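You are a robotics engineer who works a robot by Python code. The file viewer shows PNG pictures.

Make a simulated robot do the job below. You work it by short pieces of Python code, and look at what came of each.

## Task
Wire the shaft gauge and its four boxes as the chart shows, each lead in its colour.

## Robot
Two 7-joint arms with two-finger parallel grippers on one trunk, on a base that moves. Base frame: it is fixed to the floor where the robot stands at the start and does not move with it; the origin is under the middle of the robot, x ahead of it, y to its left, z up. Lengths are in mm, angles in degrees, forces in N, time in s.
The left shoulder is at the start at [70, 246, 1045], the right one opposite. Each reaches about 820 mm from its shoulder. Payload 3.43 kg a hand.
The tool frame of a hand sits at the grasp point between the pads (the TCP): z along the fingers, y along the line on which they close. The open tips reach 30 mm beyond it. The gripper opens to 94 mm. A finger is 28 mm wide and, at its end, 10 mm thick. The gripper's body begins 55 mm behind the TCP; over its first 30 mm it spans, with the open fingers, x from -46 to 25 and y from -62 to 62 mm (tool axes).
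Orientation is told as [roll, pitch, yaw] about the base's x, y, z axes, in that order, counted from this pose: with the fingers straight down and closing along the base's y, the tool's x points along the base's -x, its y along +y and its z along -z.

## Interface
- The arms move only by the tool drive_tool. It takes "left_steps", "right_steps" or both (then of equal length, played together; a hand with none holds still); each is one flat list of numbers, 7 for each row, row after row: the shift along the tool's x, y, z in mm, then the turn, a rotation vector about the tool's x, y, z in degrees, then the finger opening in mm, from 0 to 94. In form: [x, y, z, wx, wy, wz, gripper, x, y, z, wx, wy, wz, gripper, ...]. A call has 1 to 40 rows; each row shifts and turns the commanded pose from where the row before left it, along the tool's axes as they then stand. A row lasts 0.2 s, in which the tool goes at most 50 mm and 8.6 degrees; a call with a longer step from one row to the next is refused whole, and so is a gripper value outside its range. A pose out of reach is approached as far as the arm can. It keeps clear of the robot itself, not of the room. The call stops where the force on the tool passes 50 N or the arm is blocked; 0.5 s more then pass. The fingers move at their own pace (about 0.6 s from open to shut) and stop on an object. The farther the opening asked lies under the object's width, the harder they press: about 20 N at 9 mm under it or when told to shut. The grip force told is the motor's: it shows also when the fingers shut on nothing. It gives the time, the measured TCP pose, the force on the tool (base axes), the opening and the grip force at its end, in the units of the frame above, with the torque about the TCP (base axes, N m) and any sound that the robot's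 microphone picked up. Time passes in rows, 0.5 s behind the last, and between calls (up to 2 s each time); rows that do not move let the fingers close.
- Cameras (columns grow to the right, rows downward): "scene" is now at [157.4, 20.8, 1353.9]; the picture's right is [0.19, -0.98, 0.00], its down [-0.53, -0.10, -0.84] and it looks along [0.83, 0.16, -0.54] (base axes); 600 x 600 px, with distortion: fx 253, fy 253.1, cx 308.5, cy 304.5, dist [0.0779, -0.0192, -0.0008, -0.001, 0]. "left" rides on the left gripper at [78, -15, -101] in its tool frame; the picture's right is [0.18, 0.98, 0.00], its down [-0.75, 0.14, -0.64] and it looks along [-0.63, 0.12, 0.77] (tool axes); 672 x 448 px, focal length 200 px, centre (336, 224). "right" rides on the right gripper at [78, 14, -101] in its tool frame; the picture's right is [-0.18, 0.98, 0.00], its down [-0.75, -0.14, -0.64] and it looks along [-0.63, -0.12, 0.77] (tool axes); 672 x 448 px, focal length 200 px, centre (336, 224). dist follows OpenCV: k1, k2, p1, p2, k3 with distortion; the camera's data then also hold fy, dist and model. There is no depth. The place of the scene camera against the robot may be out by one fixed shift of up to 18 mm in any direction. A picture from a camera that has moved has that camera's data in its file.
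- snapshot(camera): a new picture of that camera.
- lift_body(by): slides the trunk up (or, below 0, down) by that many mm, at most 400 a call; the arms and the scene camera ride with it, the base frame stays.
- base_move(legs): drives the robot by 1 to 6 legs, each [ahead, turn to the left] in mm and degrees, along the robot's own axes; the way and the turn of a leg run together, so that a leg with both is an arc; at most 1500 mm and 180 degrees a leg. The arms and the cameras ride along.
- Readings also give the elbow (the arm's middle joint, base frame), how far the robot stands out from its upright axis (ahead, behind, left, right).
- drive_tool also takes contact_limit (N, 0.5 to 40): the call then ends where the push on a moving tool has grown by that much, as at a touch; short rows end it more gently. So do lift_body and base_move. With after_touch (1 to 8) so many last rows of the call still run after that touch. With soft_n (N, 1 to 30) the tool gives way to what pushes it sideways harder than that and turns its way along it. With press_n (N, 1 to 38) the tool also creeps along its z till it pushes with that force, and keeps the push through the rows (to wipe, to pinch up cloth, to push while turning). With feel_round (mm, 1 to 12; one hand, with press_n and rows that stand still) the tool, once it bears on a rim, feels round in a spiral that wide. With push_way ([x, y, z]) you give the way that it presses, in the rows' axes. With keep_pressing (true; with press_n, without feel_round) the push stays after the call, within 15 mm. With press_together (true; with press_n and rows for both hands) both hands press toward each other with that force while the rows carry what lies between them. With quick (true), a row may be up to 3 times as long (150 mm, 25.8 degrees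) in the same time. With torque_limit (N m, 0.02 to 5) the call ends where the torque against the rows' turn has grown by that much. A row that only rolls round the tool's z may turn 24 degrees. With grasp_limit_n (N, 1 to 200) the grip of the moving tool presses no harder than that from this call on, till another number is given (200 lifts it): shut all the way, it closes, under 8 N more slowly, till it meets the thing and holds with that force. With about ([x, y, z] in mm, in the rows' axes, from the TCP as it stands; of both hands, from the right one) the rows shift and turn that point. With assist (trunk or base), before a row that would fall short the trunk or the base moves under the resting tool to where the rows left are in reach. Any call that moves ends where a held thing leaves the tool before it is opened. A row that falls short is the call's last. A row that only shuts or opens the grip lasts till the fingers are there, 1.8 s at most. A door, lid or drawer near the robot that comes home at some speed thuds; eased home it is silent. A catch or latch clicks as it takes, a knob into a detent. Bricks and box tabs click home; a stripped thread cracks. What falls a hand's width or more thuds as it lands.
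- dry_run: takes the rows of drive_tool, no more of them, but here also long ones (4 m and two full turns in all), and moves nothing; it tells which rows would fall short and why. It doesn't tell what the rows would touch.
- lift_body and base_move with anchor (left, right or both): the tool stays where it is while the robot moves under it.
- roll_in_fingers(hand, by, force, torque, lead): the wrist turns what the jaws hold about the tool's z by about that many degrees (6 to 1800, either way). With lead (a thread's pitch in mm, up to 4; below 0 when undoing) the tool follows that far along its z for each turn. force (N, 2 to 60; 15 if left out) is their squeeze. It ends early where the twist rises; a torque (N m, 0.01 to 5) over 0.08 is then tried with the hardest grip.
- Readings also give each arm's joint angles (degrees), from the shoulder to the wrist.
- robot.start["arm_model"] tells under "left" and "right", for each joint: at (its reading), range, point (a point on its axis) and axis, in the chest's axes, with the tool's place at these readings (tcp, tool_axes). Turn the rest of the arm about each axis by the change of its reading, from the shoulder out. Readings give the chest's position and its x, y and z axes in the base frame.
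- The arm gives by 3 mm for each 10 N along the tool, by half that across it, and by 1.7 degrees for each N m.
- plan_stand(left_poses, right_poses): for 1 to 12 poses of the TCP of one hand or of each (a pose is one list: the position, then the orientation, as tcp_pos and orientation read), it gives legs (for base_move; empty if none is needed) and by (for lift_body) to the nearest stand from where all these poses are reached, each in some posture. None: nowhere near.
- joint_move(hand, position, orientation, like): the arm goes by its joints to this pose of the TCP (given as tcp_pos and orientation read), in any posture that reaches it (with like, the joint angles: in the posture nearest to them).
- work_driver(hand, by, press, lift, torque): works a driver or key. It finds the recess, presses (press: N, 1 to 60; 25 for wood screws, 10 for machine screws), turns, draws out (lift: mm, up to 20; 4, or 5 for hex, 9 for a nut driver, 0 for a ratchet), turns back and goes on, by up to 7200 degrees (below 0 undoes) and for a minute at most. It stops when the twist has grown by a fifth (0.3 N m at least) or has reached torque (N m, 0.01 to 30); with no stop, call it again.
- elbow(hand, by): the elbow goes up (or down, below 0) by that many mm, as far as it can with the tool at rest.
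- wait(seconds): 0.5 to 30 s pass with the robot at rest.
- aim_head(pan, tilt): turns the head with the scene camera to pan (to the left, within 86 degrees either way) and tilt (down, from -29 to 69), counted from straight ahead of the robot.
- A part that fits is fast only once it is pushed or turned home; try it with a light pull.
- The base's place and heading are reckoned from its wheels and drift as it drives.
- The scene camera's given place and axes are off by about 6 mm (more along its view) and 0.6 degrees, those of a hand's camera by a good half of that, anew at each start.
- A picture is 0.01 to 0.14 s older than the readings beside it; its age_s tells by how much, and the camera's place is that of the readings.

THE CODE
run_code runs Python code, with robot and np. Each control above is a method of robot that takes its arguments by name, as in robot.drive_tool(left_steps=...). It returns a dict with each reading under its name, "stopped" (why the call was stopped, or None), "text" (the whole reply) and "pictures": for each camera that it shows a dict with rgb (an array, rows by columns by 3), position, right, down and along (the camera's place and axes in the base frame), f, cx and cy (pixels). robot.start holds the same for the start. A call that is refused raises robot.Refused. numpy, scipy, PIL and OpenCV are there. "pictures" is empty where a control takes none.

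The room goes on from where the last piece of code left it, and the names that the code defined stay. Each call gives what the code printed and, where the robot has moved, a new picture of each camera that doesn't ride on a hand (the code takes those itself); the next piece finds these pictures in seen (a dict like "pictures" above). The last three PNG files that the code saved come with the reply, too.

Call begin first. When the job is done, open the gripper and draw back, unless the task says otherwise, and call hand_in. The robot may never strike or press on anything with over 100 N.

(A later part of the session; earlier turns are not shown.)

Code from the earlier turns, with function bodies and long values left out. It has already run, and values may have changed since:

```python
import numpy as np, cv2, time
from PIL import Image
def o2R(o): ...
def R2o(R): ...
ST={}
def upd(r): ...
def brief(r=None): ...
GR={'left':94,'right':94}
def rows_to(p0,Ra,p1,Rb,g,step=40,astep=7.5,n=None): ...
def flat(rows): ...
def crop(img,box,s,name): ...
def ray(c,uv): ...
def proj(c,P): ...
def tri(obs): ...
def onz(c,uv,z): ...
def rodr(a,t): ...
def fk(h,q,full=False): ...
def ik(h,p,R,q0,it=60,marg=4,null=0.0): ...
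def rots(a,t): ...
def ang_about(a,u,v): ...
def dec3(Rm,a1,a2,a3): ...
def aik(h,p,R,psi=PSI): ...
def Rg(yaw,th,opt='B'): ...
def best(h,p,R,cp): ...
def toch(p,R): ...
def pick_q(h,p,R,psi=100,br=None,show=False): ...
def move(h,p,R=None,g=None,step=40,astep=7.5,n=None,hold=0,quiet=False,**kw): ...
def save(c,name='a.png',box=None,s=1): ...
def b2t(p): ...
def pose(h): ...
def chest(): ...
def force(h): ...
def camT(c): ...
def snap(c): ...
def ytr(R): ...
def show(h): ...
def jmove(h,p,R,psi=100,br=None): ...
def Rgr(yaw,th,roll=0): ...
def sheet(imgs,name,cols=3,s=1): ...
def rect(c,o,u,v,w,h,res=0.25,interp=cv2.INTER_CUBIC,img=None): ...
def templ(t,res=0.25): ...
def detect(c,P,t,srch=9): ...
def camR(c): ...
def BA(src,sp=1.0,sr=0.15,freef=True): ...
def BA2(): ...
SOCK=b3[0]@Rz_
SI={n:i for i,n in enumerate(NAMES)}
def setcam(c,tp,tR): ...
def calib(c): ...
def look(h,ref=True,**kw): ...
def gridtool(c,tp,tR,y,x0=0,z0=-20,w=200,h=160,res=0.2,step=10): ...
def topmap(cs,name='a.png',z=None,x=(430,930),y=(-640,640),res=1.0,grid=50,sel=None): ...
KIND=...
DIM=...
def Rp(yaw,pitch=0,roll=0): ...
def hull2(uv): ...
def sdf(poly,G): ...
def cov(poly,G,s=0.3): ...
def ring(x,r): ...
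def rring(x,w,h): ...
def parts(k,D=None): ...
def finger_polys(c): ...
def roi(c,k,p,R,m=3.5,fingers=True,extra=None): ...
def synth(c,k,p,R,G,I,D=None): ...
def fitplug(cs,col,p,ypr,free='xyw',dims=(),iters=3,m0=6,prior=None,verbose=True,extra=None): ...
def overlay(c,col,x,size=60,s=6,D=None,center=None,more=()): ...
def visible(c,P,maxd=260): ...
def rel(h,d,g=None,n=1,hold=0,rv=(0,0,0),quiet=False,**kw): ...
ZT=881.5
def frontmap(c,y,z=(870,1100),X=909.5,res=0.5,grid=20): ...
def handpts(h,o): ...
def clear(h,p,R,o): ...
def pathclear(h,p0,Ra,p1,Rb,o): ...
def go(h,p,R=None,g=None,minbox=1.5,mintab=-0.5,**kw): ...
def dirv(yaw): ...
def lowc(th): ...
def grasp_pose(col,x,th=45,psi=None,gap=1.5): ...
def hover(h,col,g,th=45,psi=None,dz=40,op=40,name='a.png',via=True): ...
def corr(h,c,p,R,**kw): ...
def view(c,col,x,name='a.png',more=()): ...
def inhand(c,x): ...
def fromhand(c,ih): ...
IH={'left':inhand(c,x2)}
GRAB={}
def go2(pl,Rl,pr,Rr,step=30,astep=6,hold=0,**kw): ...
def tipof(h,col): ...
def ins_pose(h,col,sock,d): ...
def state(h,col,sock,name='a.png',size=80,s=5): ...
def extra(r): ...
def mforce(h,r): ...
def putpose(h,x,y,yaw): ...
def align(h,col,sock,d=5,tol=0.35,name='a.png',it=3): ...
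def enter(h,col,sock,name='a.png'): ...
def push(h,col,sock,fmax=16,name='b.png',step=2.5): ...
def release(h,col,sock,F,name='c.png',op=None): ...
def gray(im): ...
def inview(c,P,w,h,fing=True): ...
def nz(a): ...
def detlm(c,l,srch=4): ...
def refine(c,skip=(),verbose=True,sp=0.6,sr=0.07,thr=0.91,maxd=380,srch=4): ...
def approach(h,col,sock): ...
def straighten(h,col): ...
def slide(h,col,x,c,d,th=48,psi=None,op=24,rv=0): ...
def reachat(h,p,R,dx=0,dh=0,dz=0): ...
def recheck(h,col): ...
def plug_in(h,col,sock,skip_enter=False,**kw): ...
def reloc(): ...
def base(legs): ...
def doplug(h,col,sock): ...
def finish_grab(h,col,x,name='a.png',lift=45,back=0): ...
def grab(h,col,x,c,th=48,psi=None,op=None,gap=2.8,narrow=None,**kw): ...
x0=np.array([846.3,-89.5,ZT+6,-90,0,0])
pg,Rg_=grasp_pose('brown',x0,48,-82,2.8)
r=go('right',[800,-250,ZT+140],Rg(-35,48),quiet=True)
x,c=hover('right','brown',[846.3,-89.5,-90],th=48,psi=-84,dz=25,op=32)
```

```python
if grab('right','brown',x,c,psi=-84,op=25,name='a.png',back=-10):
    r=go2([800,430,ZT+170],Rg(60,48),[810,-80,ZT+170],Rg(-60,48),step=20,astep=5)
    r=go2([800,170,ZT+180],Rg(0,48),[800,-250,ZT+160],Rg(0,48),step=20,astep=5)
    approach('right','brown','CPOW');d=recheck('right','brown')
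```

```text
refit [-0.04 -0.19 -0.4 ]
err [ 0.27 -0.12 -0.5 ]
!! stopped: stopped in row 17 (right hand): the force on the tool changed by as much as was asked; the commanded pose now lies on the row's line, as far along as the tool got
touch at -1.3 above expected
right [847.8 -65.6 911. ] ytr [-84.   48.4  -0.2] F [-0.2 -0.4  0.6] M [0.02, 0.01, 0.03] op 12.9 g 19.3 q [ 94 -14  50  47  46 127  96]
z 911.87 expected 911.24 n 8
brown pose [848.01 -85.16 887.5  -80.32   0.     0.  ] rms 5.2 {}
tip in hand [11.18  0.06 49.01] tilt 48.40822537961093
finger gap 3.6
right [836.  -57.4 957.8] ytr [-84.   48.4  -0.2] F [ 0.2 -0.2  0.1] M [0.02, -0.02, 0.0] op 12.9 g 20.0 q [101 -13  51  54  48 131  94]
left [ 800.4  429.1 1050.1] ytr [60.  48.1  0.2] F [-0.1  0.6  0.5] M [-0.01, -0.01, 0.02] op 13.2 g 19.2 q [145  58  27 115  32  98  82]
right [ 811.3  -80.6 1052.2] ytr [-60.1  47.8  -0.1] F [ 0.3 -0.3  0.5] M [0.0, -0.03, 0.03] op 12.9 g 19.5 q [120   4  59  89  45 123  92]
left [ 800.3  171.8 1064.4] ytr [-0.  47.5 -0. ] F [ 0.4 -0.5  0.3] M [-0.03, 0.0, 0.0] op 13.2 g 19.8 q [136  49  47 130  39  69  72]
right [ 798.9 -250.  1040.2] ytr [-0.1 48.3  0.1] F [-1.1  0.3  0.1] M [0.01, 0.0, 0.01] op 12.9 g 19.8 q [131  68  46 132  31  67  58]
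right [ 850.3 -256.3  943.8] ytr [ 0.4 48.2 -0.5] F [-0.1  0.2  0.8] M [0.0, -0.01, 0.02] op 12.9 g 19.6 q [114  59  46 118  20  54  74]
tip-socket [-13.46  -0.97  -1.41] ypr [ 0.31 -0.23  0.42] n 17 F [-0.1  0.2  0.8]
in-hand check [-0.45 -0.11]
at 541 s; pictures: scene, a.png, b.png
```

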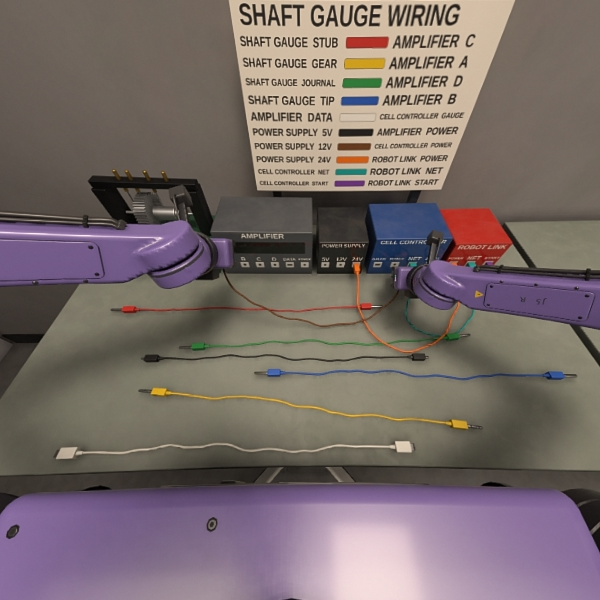

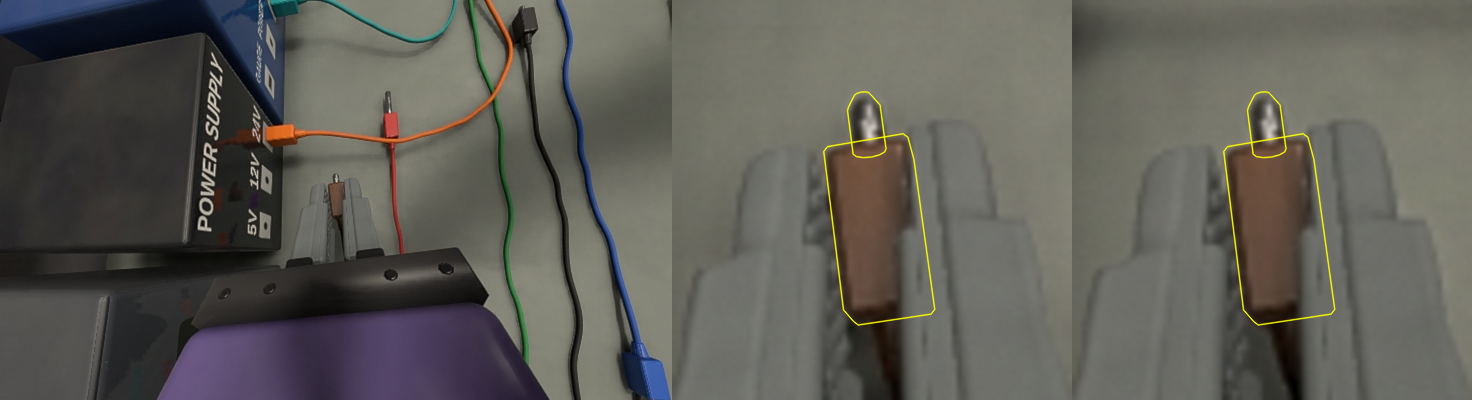

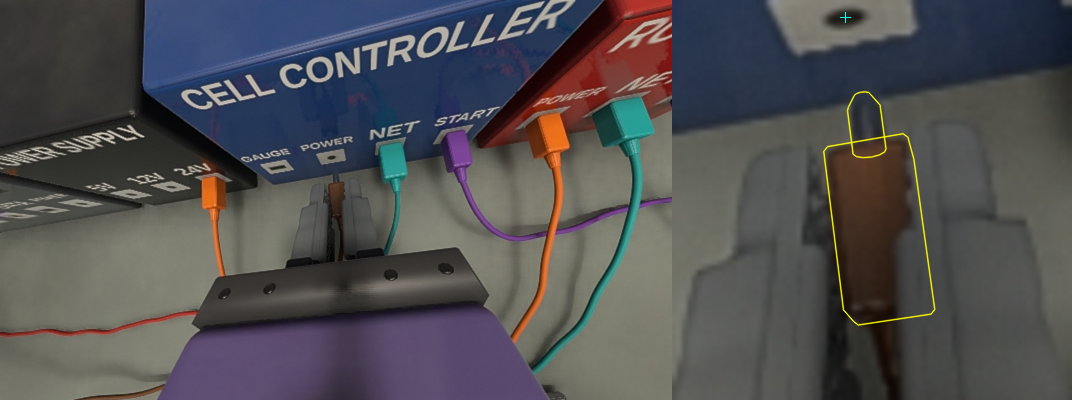

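```python
ok=plug_in('right','brown','CPOW')
if ok: r=go('right',[780,-430,ZT+190],Rg(0,48),g=32,quiet=True)
```

```text
tip-socket [-13.46  -0.97  -1.41] ypr [ 0.31 -0.23  0.42] n 17 F [-0.1  0.2  0.8]
tip-socket [-8.38  0.43  0.11] ypr [ 0.3  -0.24  0.41] n 16 F [ 0.6  0.  -0.8]
tip-socket [-3.44  0.04  0.87] ypr [ 0.28 -0.23  0.4 ] n 17 F [0.1 0.4 0.4]
tip-socket [ 1.69  0.31 -0.39] ypr [ 0.29 -0.31  0.41] n 16 F [-3.2  0.3 -0.7]
tip-socket [ 3.15  0.31 -0.42] ypr [ 0.28 -0.25  0.4 ] n 16 F [-4.4 -0.7  2.1]
  depth 6.0 F [-7.41  0.11 -0.02]  
  depth 6.8 F [-8.96  0.81  0.15]  
!! heard snap
  depth 8.5 F [-8.33  1.31  0.54] snap 
  depth 10.7 F [-8.8   0.68  0.66]  
  depth 10.7 F [-14.11  -0.58   0.63]  
  depth 10.1 F [-19.31  -1.03  -0.17]  
tip-socket [10.08  0.24 -0.33] ypr [ 0.18 -1.43  0.38] n 13 F [-18.5  -0.3  -0.2]
heard ['snap'] short of flush by -0.3
unloaded [-2.83 -0.27  0.59]
light pull [ 0.8   0.5  -1.52]
tip-socket [ 9.98  0.22 -0.13] ypr [ 0.31 -0.41  0.43] n 15 F [ 1.7  0.5 -2.4]
seat gap 0.3 0.19836872878192935 0.0336838494889693
at 561 s; pictures: scene, a.png, b.png, c.png
```

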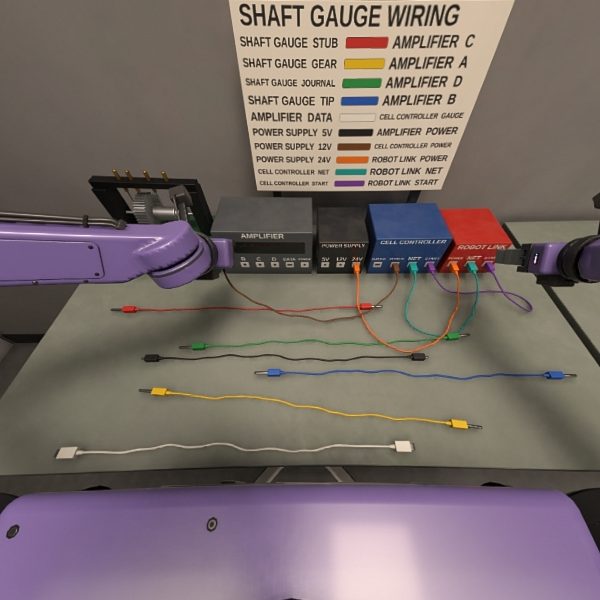

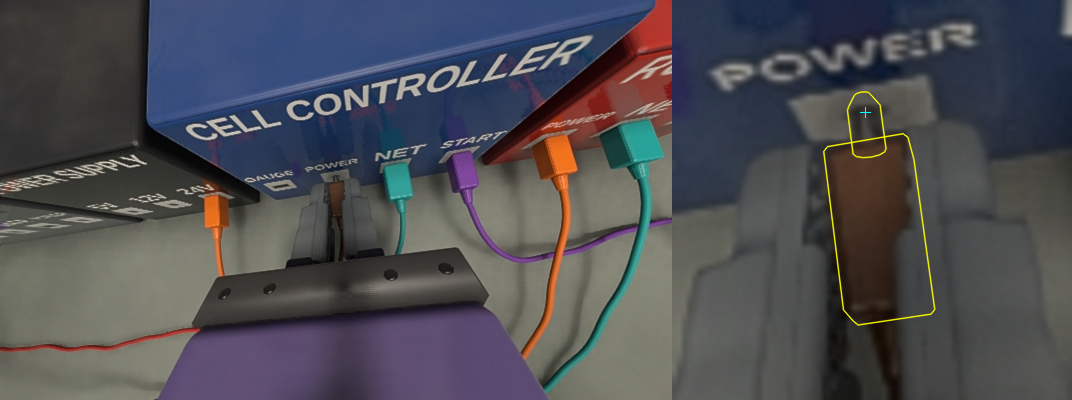

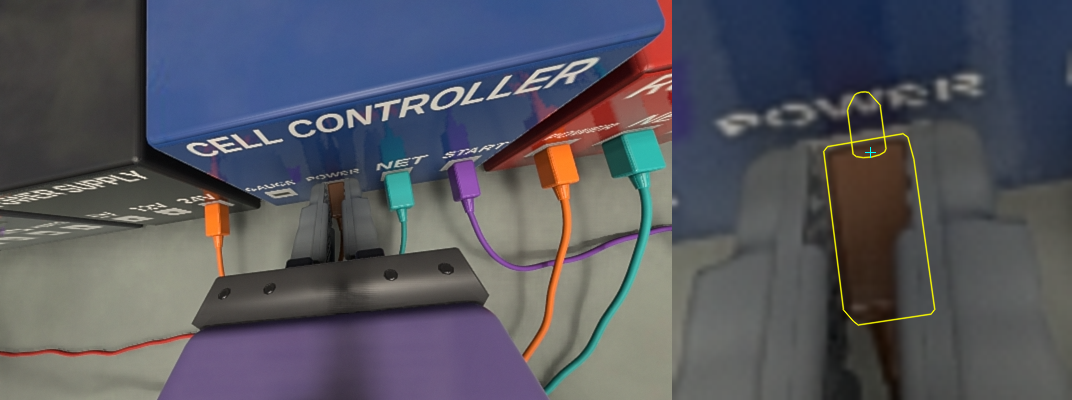

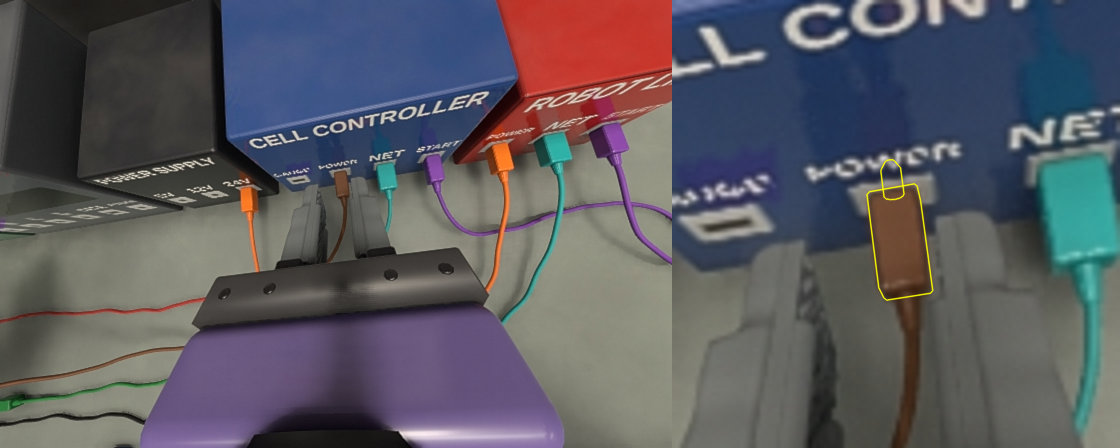

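```python
r=go('left',[800,-70,ZT+190],Rg(0,48),step=20,quiet=True)
ok=doplug('left','brown','12V')
if ok:
    r=go('left',[790,100,ZT+160],Rg(10,48),g=32,quiet=True)
    r=go('left',[780,400,ZT+170],Rg(30,48),g=32,quiet=True)
```

```text
left [ 846.  -103.2  943.6] ytr [-0.3 47.9 -0.3] F [0.1 0.1 0.2] M [-0.02, -0.02, 0.01] op 13.2 g 19.8 q [107  -8  57  82  39  73  87]
tip-socket [-16.71   0.27  -1.39] ypr [-0.27  0.09  0.27] n 17 F [0.1 0.1 0.2]
in-hand check [0.02 0.04]
tip-socket [-16.71   0.27  -1.39] ypr [-0.27  0.09  0.27] n 17 F [0.1 0.1 0.2]
tip-socket [-6.55  0.59  0.67] ypr [-0.3   0.06  0.26] n 17 F [-0.2  0.1 -0.3]
tip-socket [-3.61 -0.09 -0.03] ypr [-0.25  0.07  0.24] n 17 F [-0.1  0.6  0.2]
tip-socket [ 1.94 -0.14  0.25] ypr [-0.27 -0.37  0.24] n 14 F [-3.1 -0.6 -1.8]
tip-socket [ 2.92 -0.16  0.17] ypr [ 0.03 -0.52  0.22] n 16 F [-5.7 -1.4 -1.3]
  depth 2.5 F [-6.5  -0.08 -2.07]  
  depth 5.5 F [-9.31  0.63 -1.07]  
!! heard snap
  depth 8.0 F [-7.68  1.35 -3.11] snap 
  depth 9.0 F [-10.23   1.09  -2.88]  
  depth 9.0 F [-16.24   1.8   -3.15]  
tip-socket [ 9.33 -0.19  0.11] ypr [ 0.09 -1.26  0.28] n 13 F [-16.8   1.   -2.8]
heard ['snap'] short of flush by 0.5
unloaded [-2.02  0.98 -1.1 ]
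light pull [1.84 0.35 0.22]
tip-socket [ 9.34 -0.18  0.23] ypr [ 0.18 -0.1   0.26] n 14 F [2.7 0.3 0.1]
seat gap 0.0 -0.34305024150296504 -0.036394594898642385
at 589 s; pictures: scene, a.png, b.png, c.png
```

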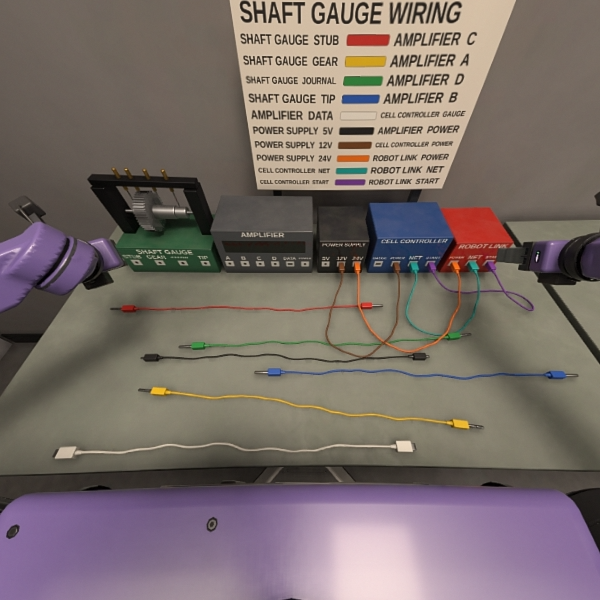

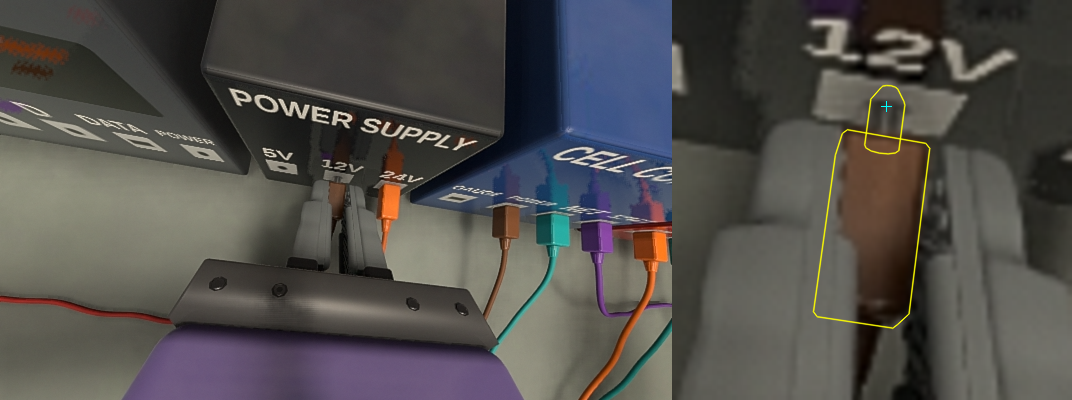

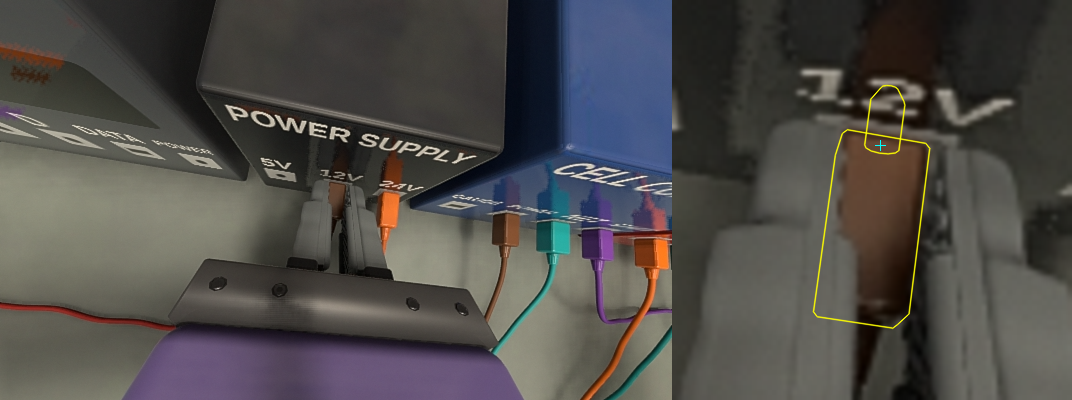

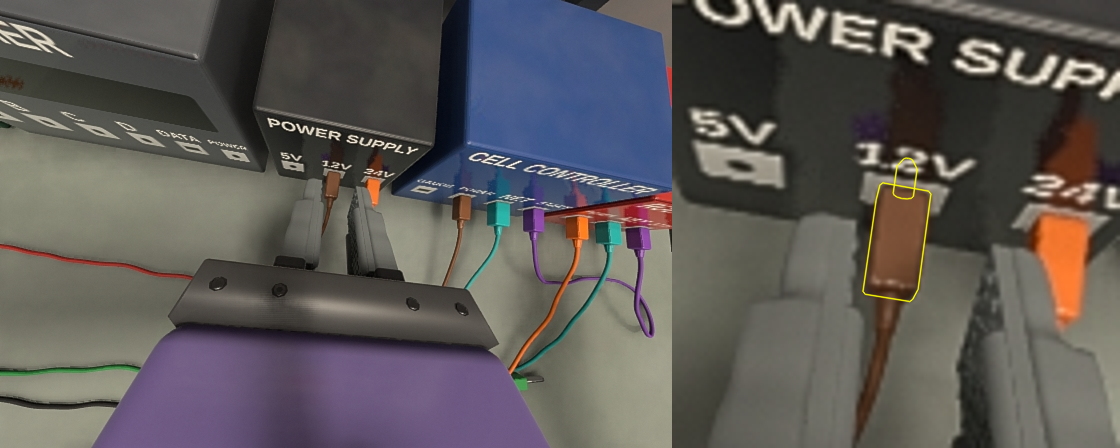

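```python
x,c=hover('left','green',[674,246,92],th=48,dz=25,op=32)
Image.fromarray(topmap(look('right'),None,x=(560,910),y=(-600,100),res=0.6)).save('b.png')
```

```text
left [674.3 226.1 936.3] ytr [92.1 47.6 -0.1] F [0.1 0.3 0.5] M [0.01, 0.01, 0.02] op 32.2 g 0.1 q [110  28  52 116  41 132 125]
refine n 11 d [ 0.69  1.68 -0.87  0.09 -0.    0.03] rms 0.03
green pose [673.16 244.64 887.5   92.45   0.     0.  ] rms 3.8 {}
refine n 13 d [ 0.06  0.57 -0.26 -0.02 -0.02 -0.  ] rms 0.04
at 593 s; pictures: scene, a.png, b.png
```

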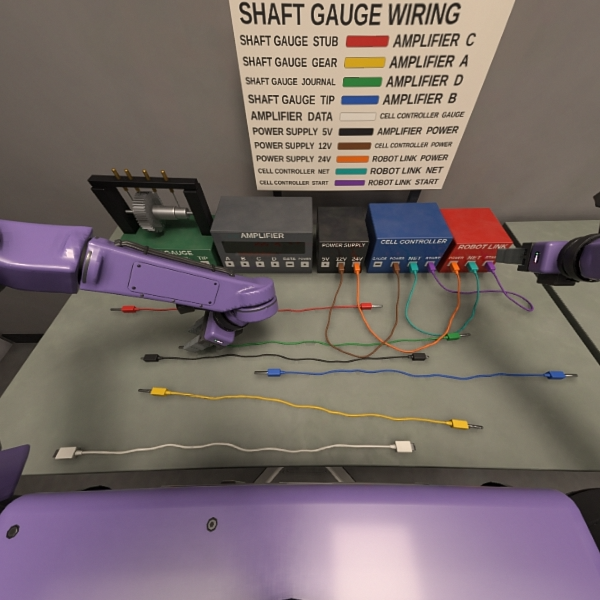

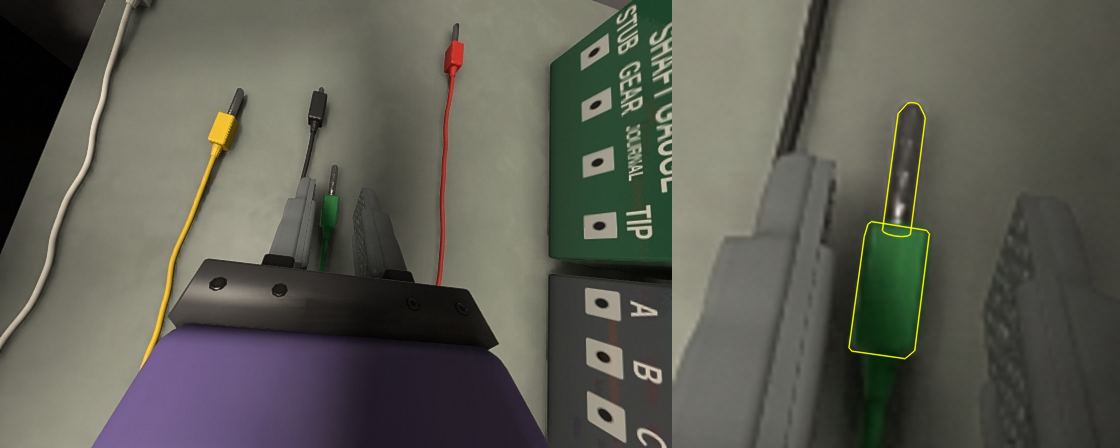

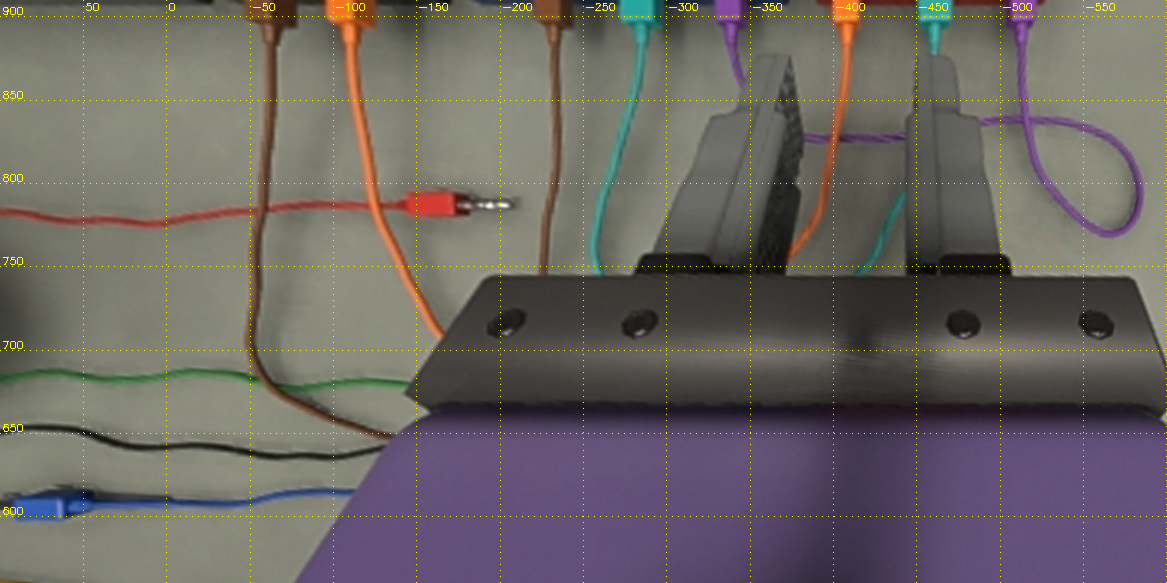

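```python
def scn(box=(280,220,560,400),s=2.5):
    im=snap('scene')['rgb'];return np.array(Image.fromarray(im).crop(box).resize((int((box[2]-box[0])*s),int((box[3]-box[1])*s)),Image.LANCZOS))
if grab('left','green',x,c,op=22,name='a.png',lift=30):
    ims=[]
    for yy in(290,350,410,470):
        r=go('left',[682,yy,ZT+60],Rg(90,48),step=8);ims.append(scn())
    sheet(ims,'b.png',cols=2)
```

```text
refit [0.1  0.28 0.19]
err [ 0.58  0.23 -1.12]
!! stopped: stopped in row 17 (left hand): the force on the tool changed by as much as was asked; the commanded pose now lies on the row's line, as far along as the tool got
touch at -0.9 above expected
left [676.  223.3 911.4] ytr [92.4 48.2 -0.1] F [-0.8  0.4 -0.3] M [0.01, -0.04, -0.01] op 12.9 g 19.7 q [106  26  51 114  40 131 127]
z 911.50 expected 911.26 n 2
green pose [673.21 244.62 887.5   90.88   0.     0.  ] rms 3.5 {}
tip in hand [25.13 -0.05 64.  ] tilt 48.28231769956879
finger gap 3.6
left [674.9 216.2 942.7] ytr [92.4 48.2 -0.1] F [ 0.6  0.7 -0.1] M [-0.05, -0.02, 0.03] op 12.9 g 20.2 q [111  26  53 115  42 134 125]
left [681.  289.2 939.9] ytr [90.2 47.8  0.3] F [-0.2  0.4 -1.2] M [0.03, 0.02, -0.01] op 12.9 g 19.9 q [116  38  45 121  36 128 121]
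left [681.9 350.1 941.4] ytr [89.6 48.1 -0.2] F [-0.1 -0.8 -0.3] M [0.0, -0.01, 0.04] op 12.9 g 19.6 q [122  47  37 124  32 124 116]
left [682.2 409.6 941.6] ytr [90.  47.7  0.2] F [ 0.9 -0.1  0.7] M [0.0, 0.02, 0.01] op 12.9 g 20.1 q [129  57  28 124  27 120 110]
left [682.4 473.2 941. ] ytr [90.2 48.2 -0.4] F [ 0.   0.  -0.4] M [-0.02, -0.04, 0.0] op 12.9 g 20.2 q [138  65  18 121  21 116 103]
at 610 s; pictures: scene, a.png, b.png
```

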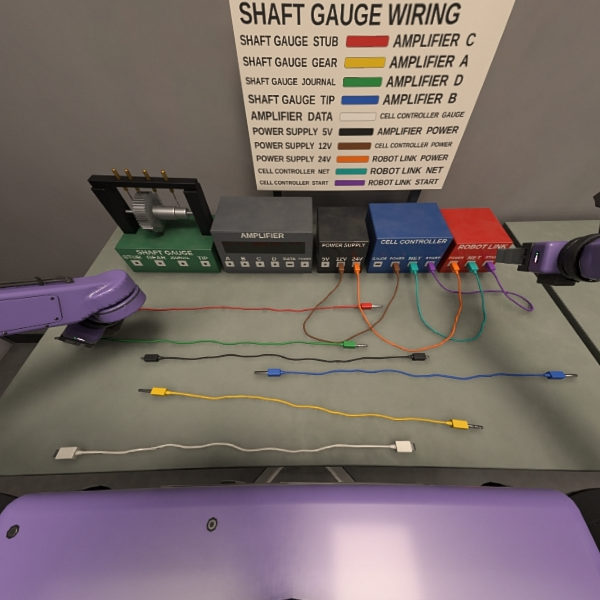

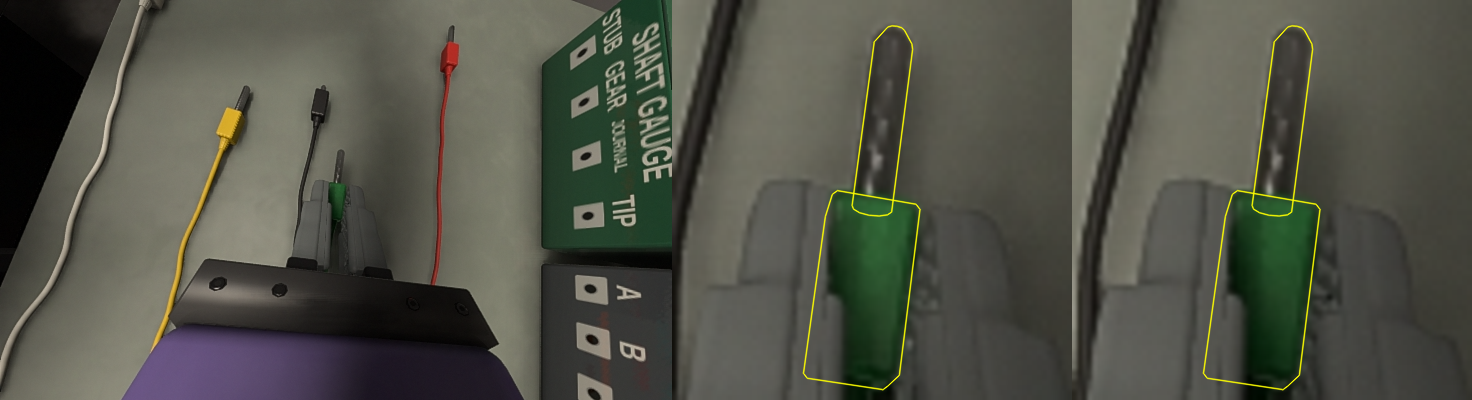

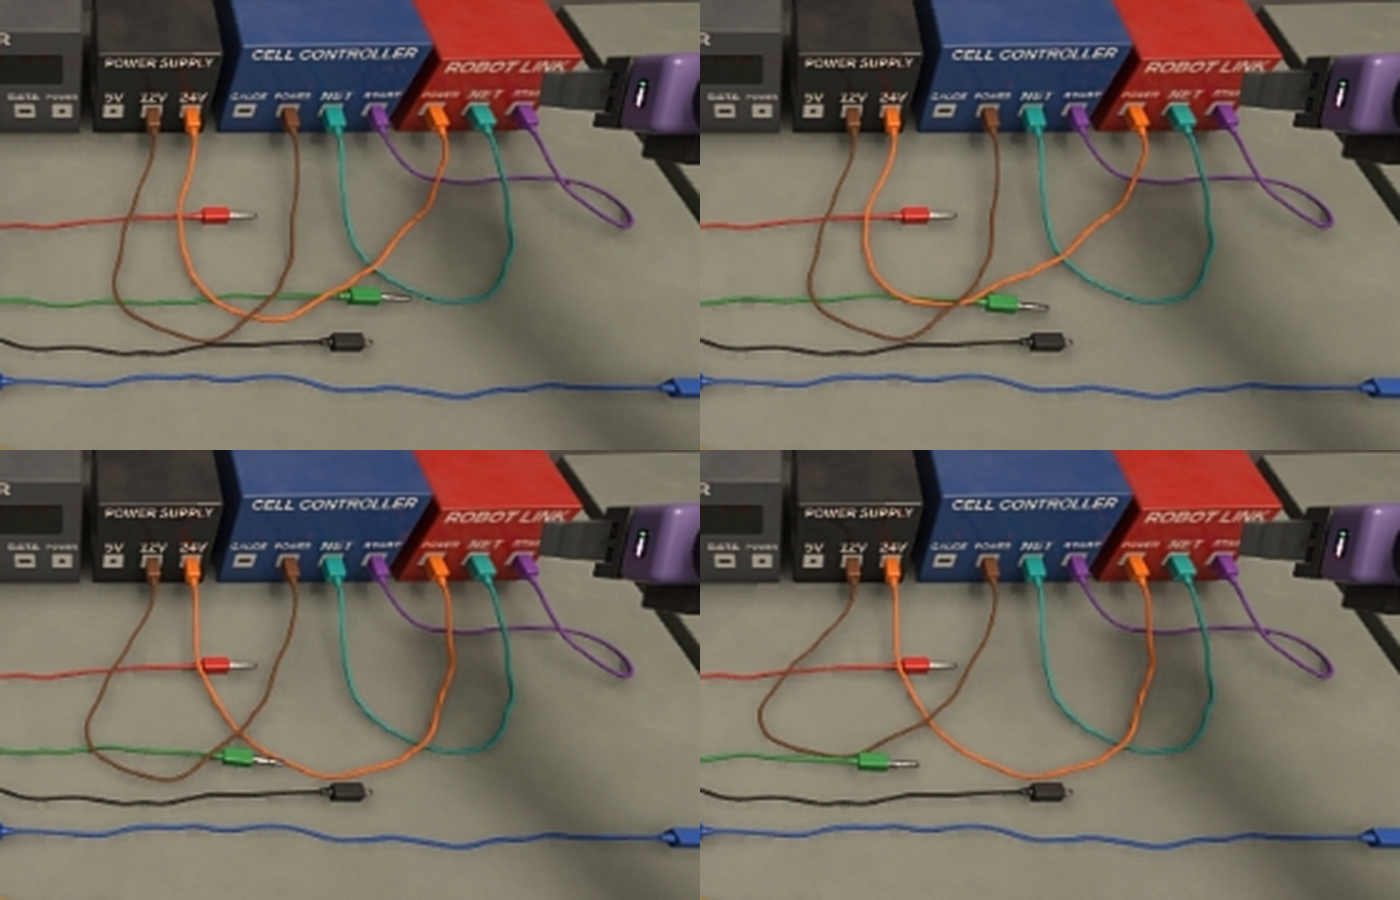

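```python
ims=[]
for yy in(510,540):
    r=go('left',[684,yy,ZT+60],Rg(90,48),step=8);ims.append(scn((220,220,500,400)))
sheet(ims,'b.png',cols=2)
save(look('left'),'a.png')
```

```text
left [684.8 509.9 941.9] ytr [89.5 48.1  0.2] F [-0.9  0.1  0.9] M [0.02, 0.01, 0.02] op 12.9 g 19.6 q [144  70  12 119  18 114  98]
left [684.  539.8 941.3] ytr [90.1 48.1  0.1] F [ 0.5 -0.6  0.3] M [0.0, -0.02, 0.0] op 12.9 g 20.4 q [150  74   7 116  16 112  94]
refine n 1 d [-0.02  0.75 -0.32  0.01  0.02  0.03] rms 0.01
at 613 s; pictures: scene, b.png, a.png
```

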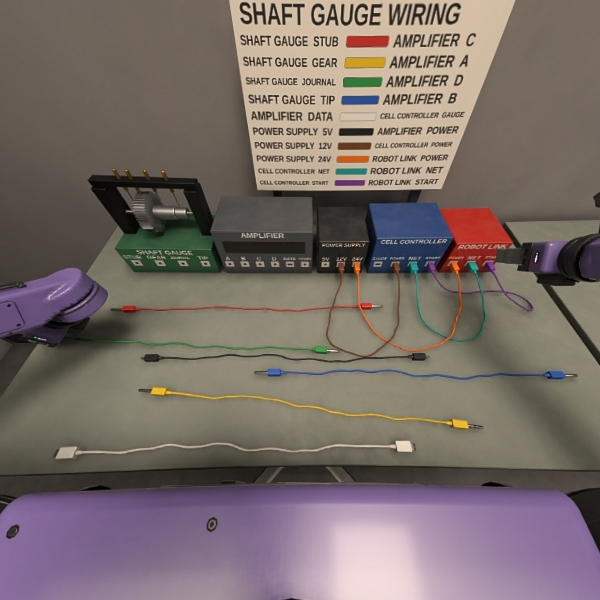

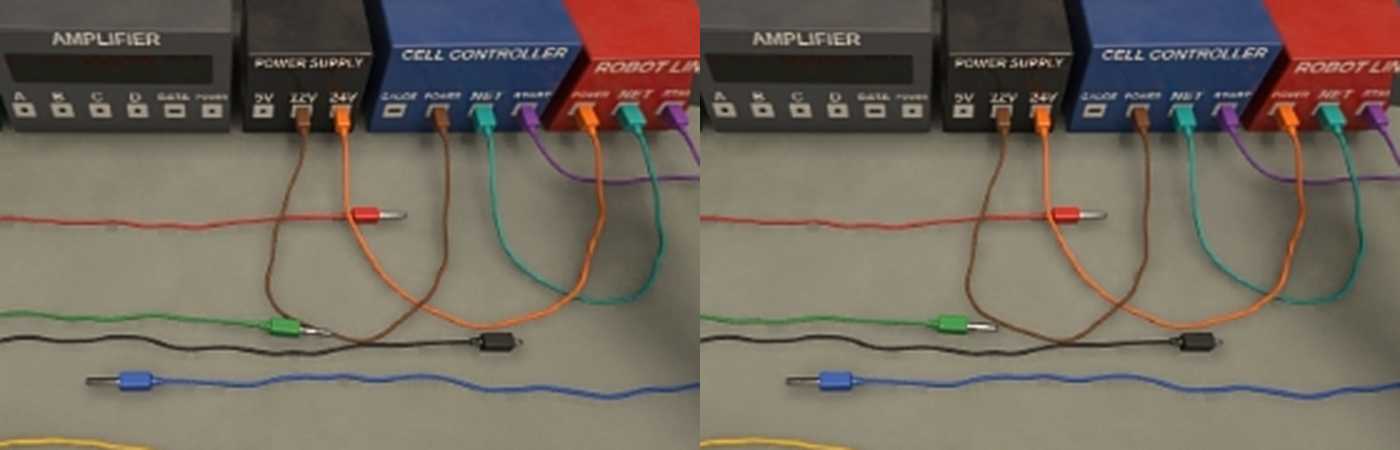

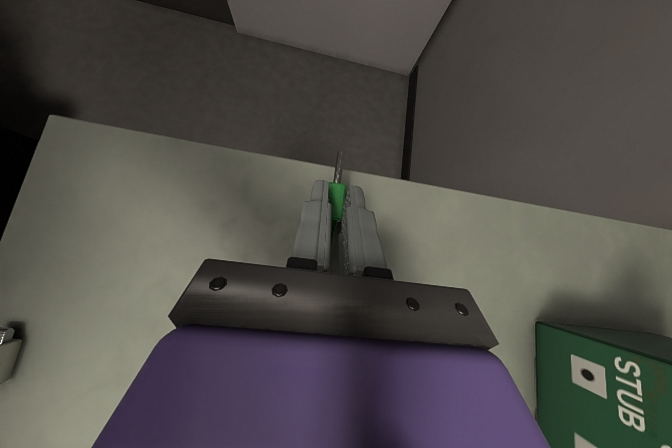

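```python
c=look('left',verbose=False);print('edge',onz(c,[(250,148),(420,184)],ZT))
r=go('left',[684,538,ZT+37],Rg(90,48),step=8,hold=1)
r=rel('left',[0,0,-11],n=12,contact_limit=2.5)
r=rel('left',[0,0,0],g=24,hold=2,quiet=True);extra(r)
r=rel('left',[0,0,30],n=3,hold=1,quiet=True);extra(r)
c=look('left',verbose=False);xg,_,_=fitplug([c],'green',[684,558,ZT+6],[90,0,0]);view(c,'green',xg,'b.png')
x,c=hover('left','red',[778.3,439.5,91],th=48,dz=25,op=32)
```

```text
edge [[601.6  608.14 881.5 ]
 [773.58 603.84 881.5 ]]
left [682.9 536.3 919.6] ytr [90.3 47.8 -0.1] F [0.5 0.2 0.1] M [0.01, 0.02, 0.0] op 12.9 g 20.2 q [142  74  11 115  17 109  98]
!! stopped: stopped in row 10 (left hand): the force on the tool changed by as much as was asked; the commanded pose now lies on the row's line, as far along as the tool got
left [683.9 537.  911.5] ytr [90.3 47.8 -0.1] F [-0.5 -0.1  0.9] M [0.05, -0.03, -0.01] op 12.9 g 20.1 q [140  73  12 114  17 108  99]
green pose [683.83 557.7  887.5   90.68   0.     0.  ] rms 4.7 {}
left [781.1 422.  937.6] ytr [90.9 48.   0.1] F [-0.7 -0.4 -0.1] M [-0.01, -0.01, -0.03] op 32.1 g 0.1 q [116  47  39 100  34 114 104]
refine n 3 d [ 0.63  0.94 -0.1   0.03 -0.   -0.02] rms 0.04
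red pose [778.03 439.42 887.5   90.73   0.     0.  ] rms 3.8 {}
at 622 s; pictures: scene, b.png, a.png
```

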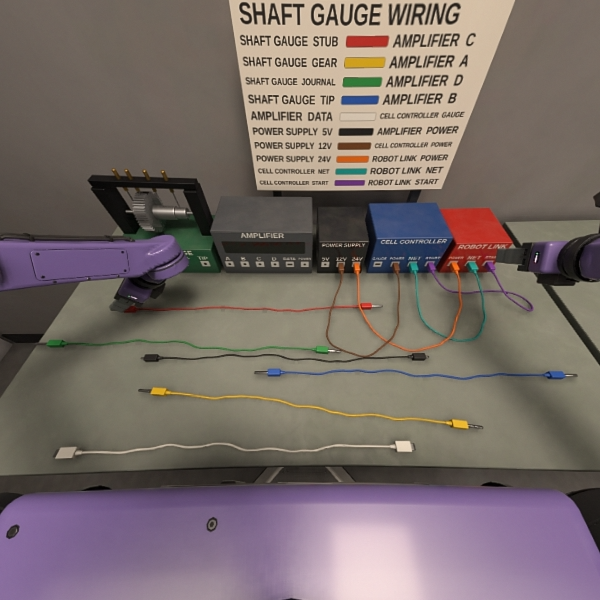

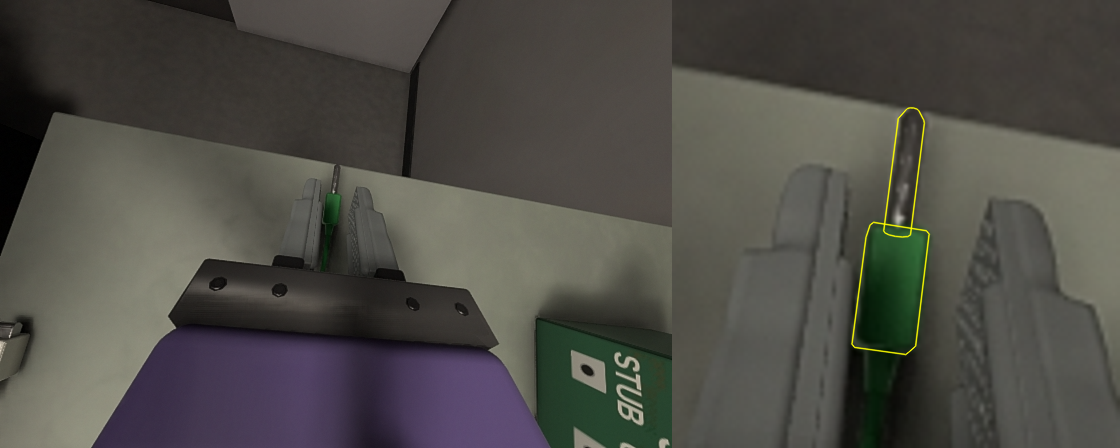

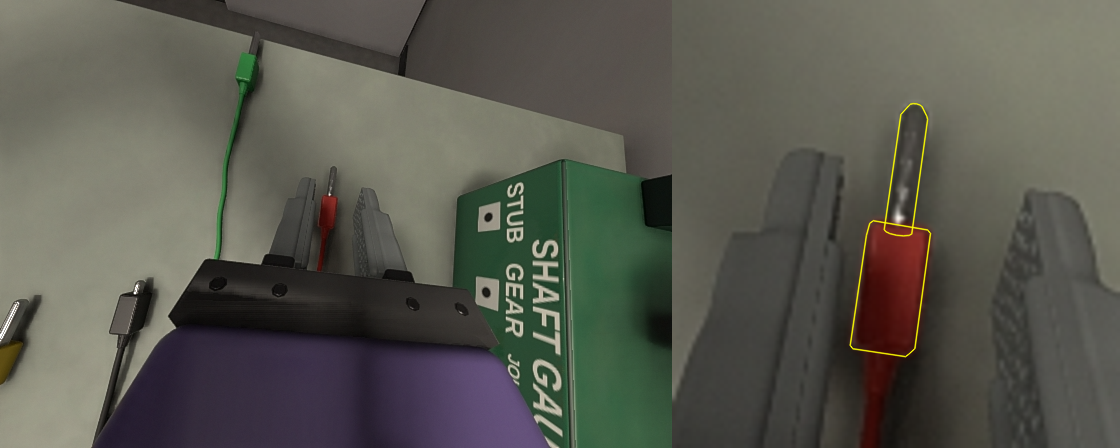

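```python
if grab('left','red',x,c,op=25,name='a.png',lift=30):
    ims=[]
    for yy in(480,550):
        r=go('left',[778,yy,ZT+62],Rg(90,48),step=8);ims.append(scn((220,220,500,400)))
    sheet(ims,'b.png',cols=2)
for yr in(-50,-30):
    pg,Rq=grasp_pose('red',np.array([785,yr,0,-90,0,0.]),48,None,2.8)
    print([(dh,reachat('right',pg,Rq,0,dh),reachat('right',pg+[0,0,75],Rq,0,dh)) for dh in(0,8,12)])
for dh in(0,8,12,16): print(dh,[reachat('right',SOCK[SI[s]]-[30,0,-24],Rg(0,48),0,dh) for s in('D','C','B','A')],[reachat('left',SOCK[SI[s]]-[d,0,-24],Rg(0,48),0,dh) for s in('STUB','GEAR','JOUR','TIP') for d in(30,95)])
```

```text
refit [ 0.09 -0.13  0.02]
err [-0.1   0.73 -0.2 ]
!! stopped: stopped in row 17 (left hand): the force on the tool changed by as much as was asked; the commanded pose now lies on the row's line, as far along as the tool got
touch at -1.1 above expected
left [779.  418.9 912.9] ytr [90.6 48.1 -0. ] F [-1.   0.   0.1] M [0.03, -0.01, 0.05] op 13.0 g 20.6 q [112  46  40  99  33 112 106]
z 912.00 expected 911.31 n 3
red pose [778.6  439.24 887.5   89.53   0.     0.  ] rms 4.3 {}
tip in hand [25.21 -0.42 64.03] tilt 48.08273745814349
finger gap 3.6
left [778.3 410.8 941.1] ytr [90.6 48.   0. ] F [-0.  -0.4 -0.1] M [0.03, 0.0, 0.02] op 13.0 g 20.1 q [117  46  39 101  34 115 104]
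left [777.3 478.7 942.9] ytr [90.  47.9  0. ] F [-0.4  0.9 -0.4] M [-0.01, -0.01, -0.03] op 13.0 g 20.4 q [120  54  35  99  31 109  99]
left [779.1 549.8 945.3] ytr [90.  47.9  0. ] F [-0.4  0.6  0.6] M [0.02, 0.02, 0.0] op 13.0 g 19.9 q [122  61  32  94  29 103  93]
[(0, 11, 11), (8, 22, 21), (12, 27, 27)]
[(0, 7, 7), (8, 18, 19), (12, 23, 23)]
0 [26, 18, 8, -3] [44, 28, 38, 24, 34, 20, 32, 18]
8 [38, 30, 21, 12] [52, 37, 46, 31, 42, 27, 40, 25]
12 [44, 36, 28, 18] [56, 40, 50, 34, 46, 31, 45, 29]
16 [44, 42, 34, 25] [61, 44, 55, 39, 51, 35, 50, 33]
at 637 s; pictures: scene, a.png, b.png
```

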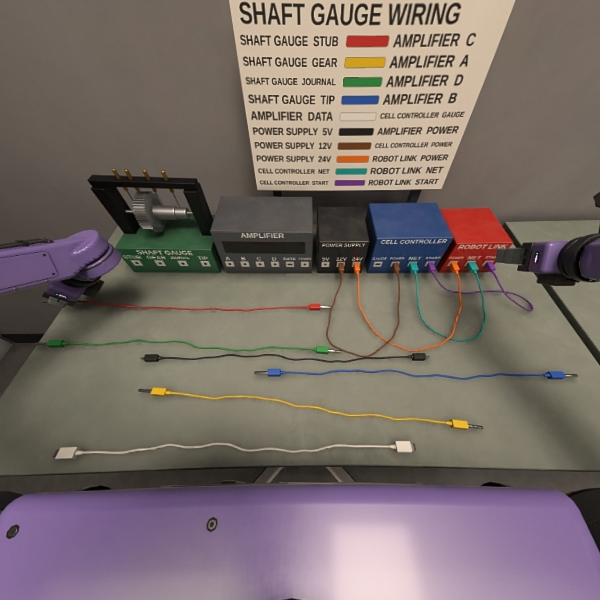

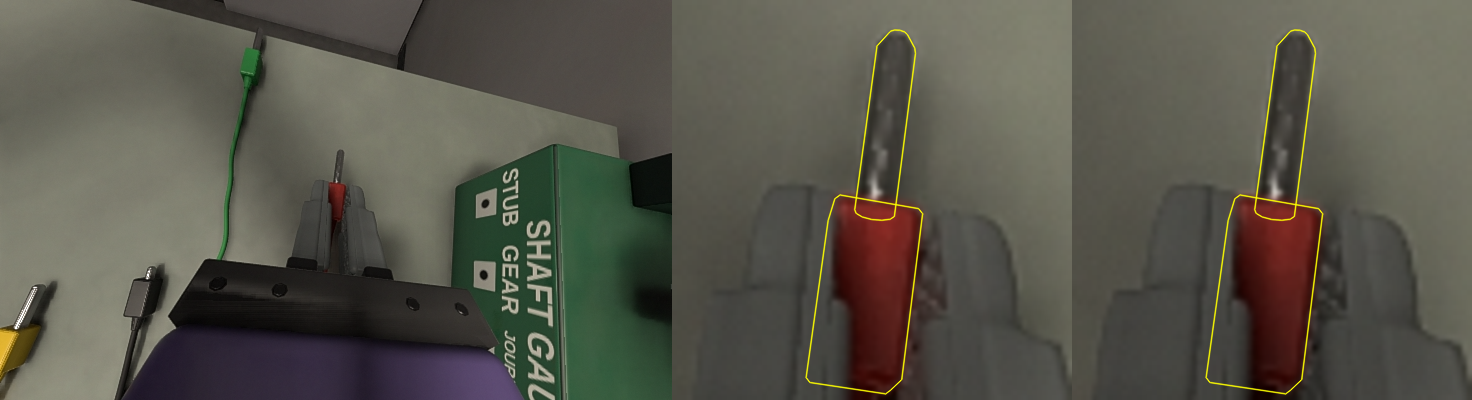

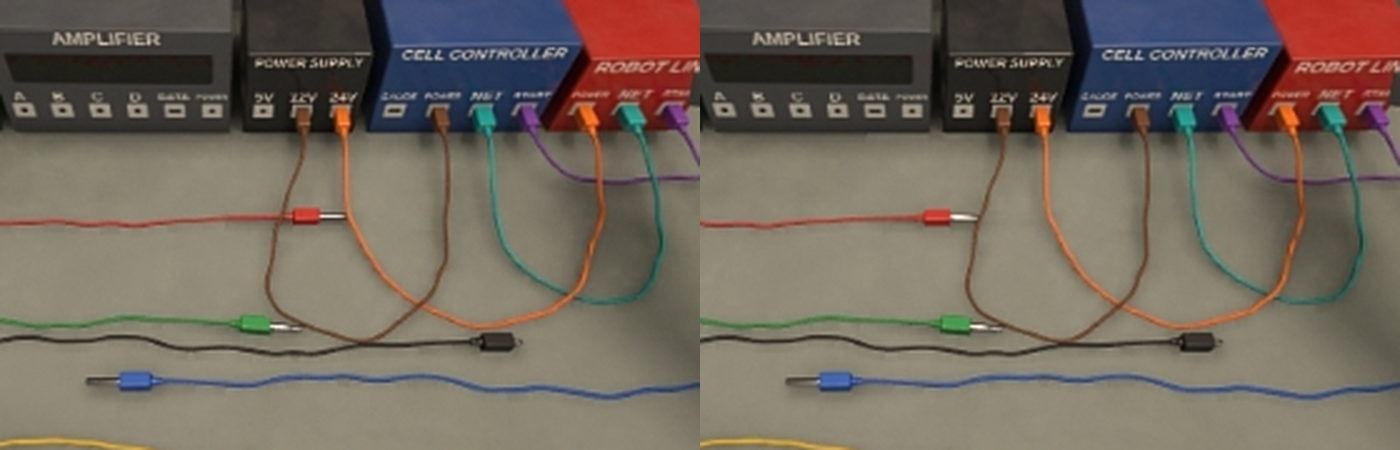

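```python
r=go('right',[790,-300,ZT+160],Rg(-20,48),quiet=True)
r=upd(robot.base_move(legs=[[0,10]],anchor='both'));extra(r);print(r['stopped']);reloc();show('left');show('right')
c=look('right');x,_,_=fitplug([c],'red',[786,-30,ZT+6],[-90,0,0],m0=10)
x,c=hover('right','red',[x[0],x[1],x[3]],th=48,dz=25,op=32)
```

```text
None
right 22 [ 0.49 -1.01  0.84] [-0.07  0.06 -0.02]
chest [ 277.57   -0.86 1165.4 ] heading 9.843861986908875
left [780.6 548.1 944.2] ytr [89.8 47.9 -0.1] F [0.3 0.1 0.2] M [-0.01, -0.01, -0.02] op 13.0 g 20.1 q [111  43  42  83  36  99  92]
right [ 788.9 -299.7 1041.2] ytr [-20.1  48.1  -0.3] F [-0.8  0.5 -1.1] M [-0.01, -0.05, 0.07] op 31.9 g 0.0 q [143  96  38 141  10 100  47]
refine n 21 d [-0.04 -0.01  0.79 -0.07  0.03 -0.  ] rms 0.04
red pose [784.1  -23.28 887.5  -93.29   0.     0.  ] rms 3.2 {}
right [785.8  -4.7 935.2] ytr [-93.1  48.2  -0.3] F [-1.4  0.7  0.2] M [-0.02, -0.02, 0.02] op 31.9 g 0.1 q [ 98  -3  58  66  42 145 106]
refine n 8 d [-0.52  1.18 -0.11  0.03  0.05 -0.02] rms 0.04
red pose [785.43 -28.53 887.5  -89.2    0.     0.  ] rms 4.0 {}
at 644 s; pictures: scene, a.png
```

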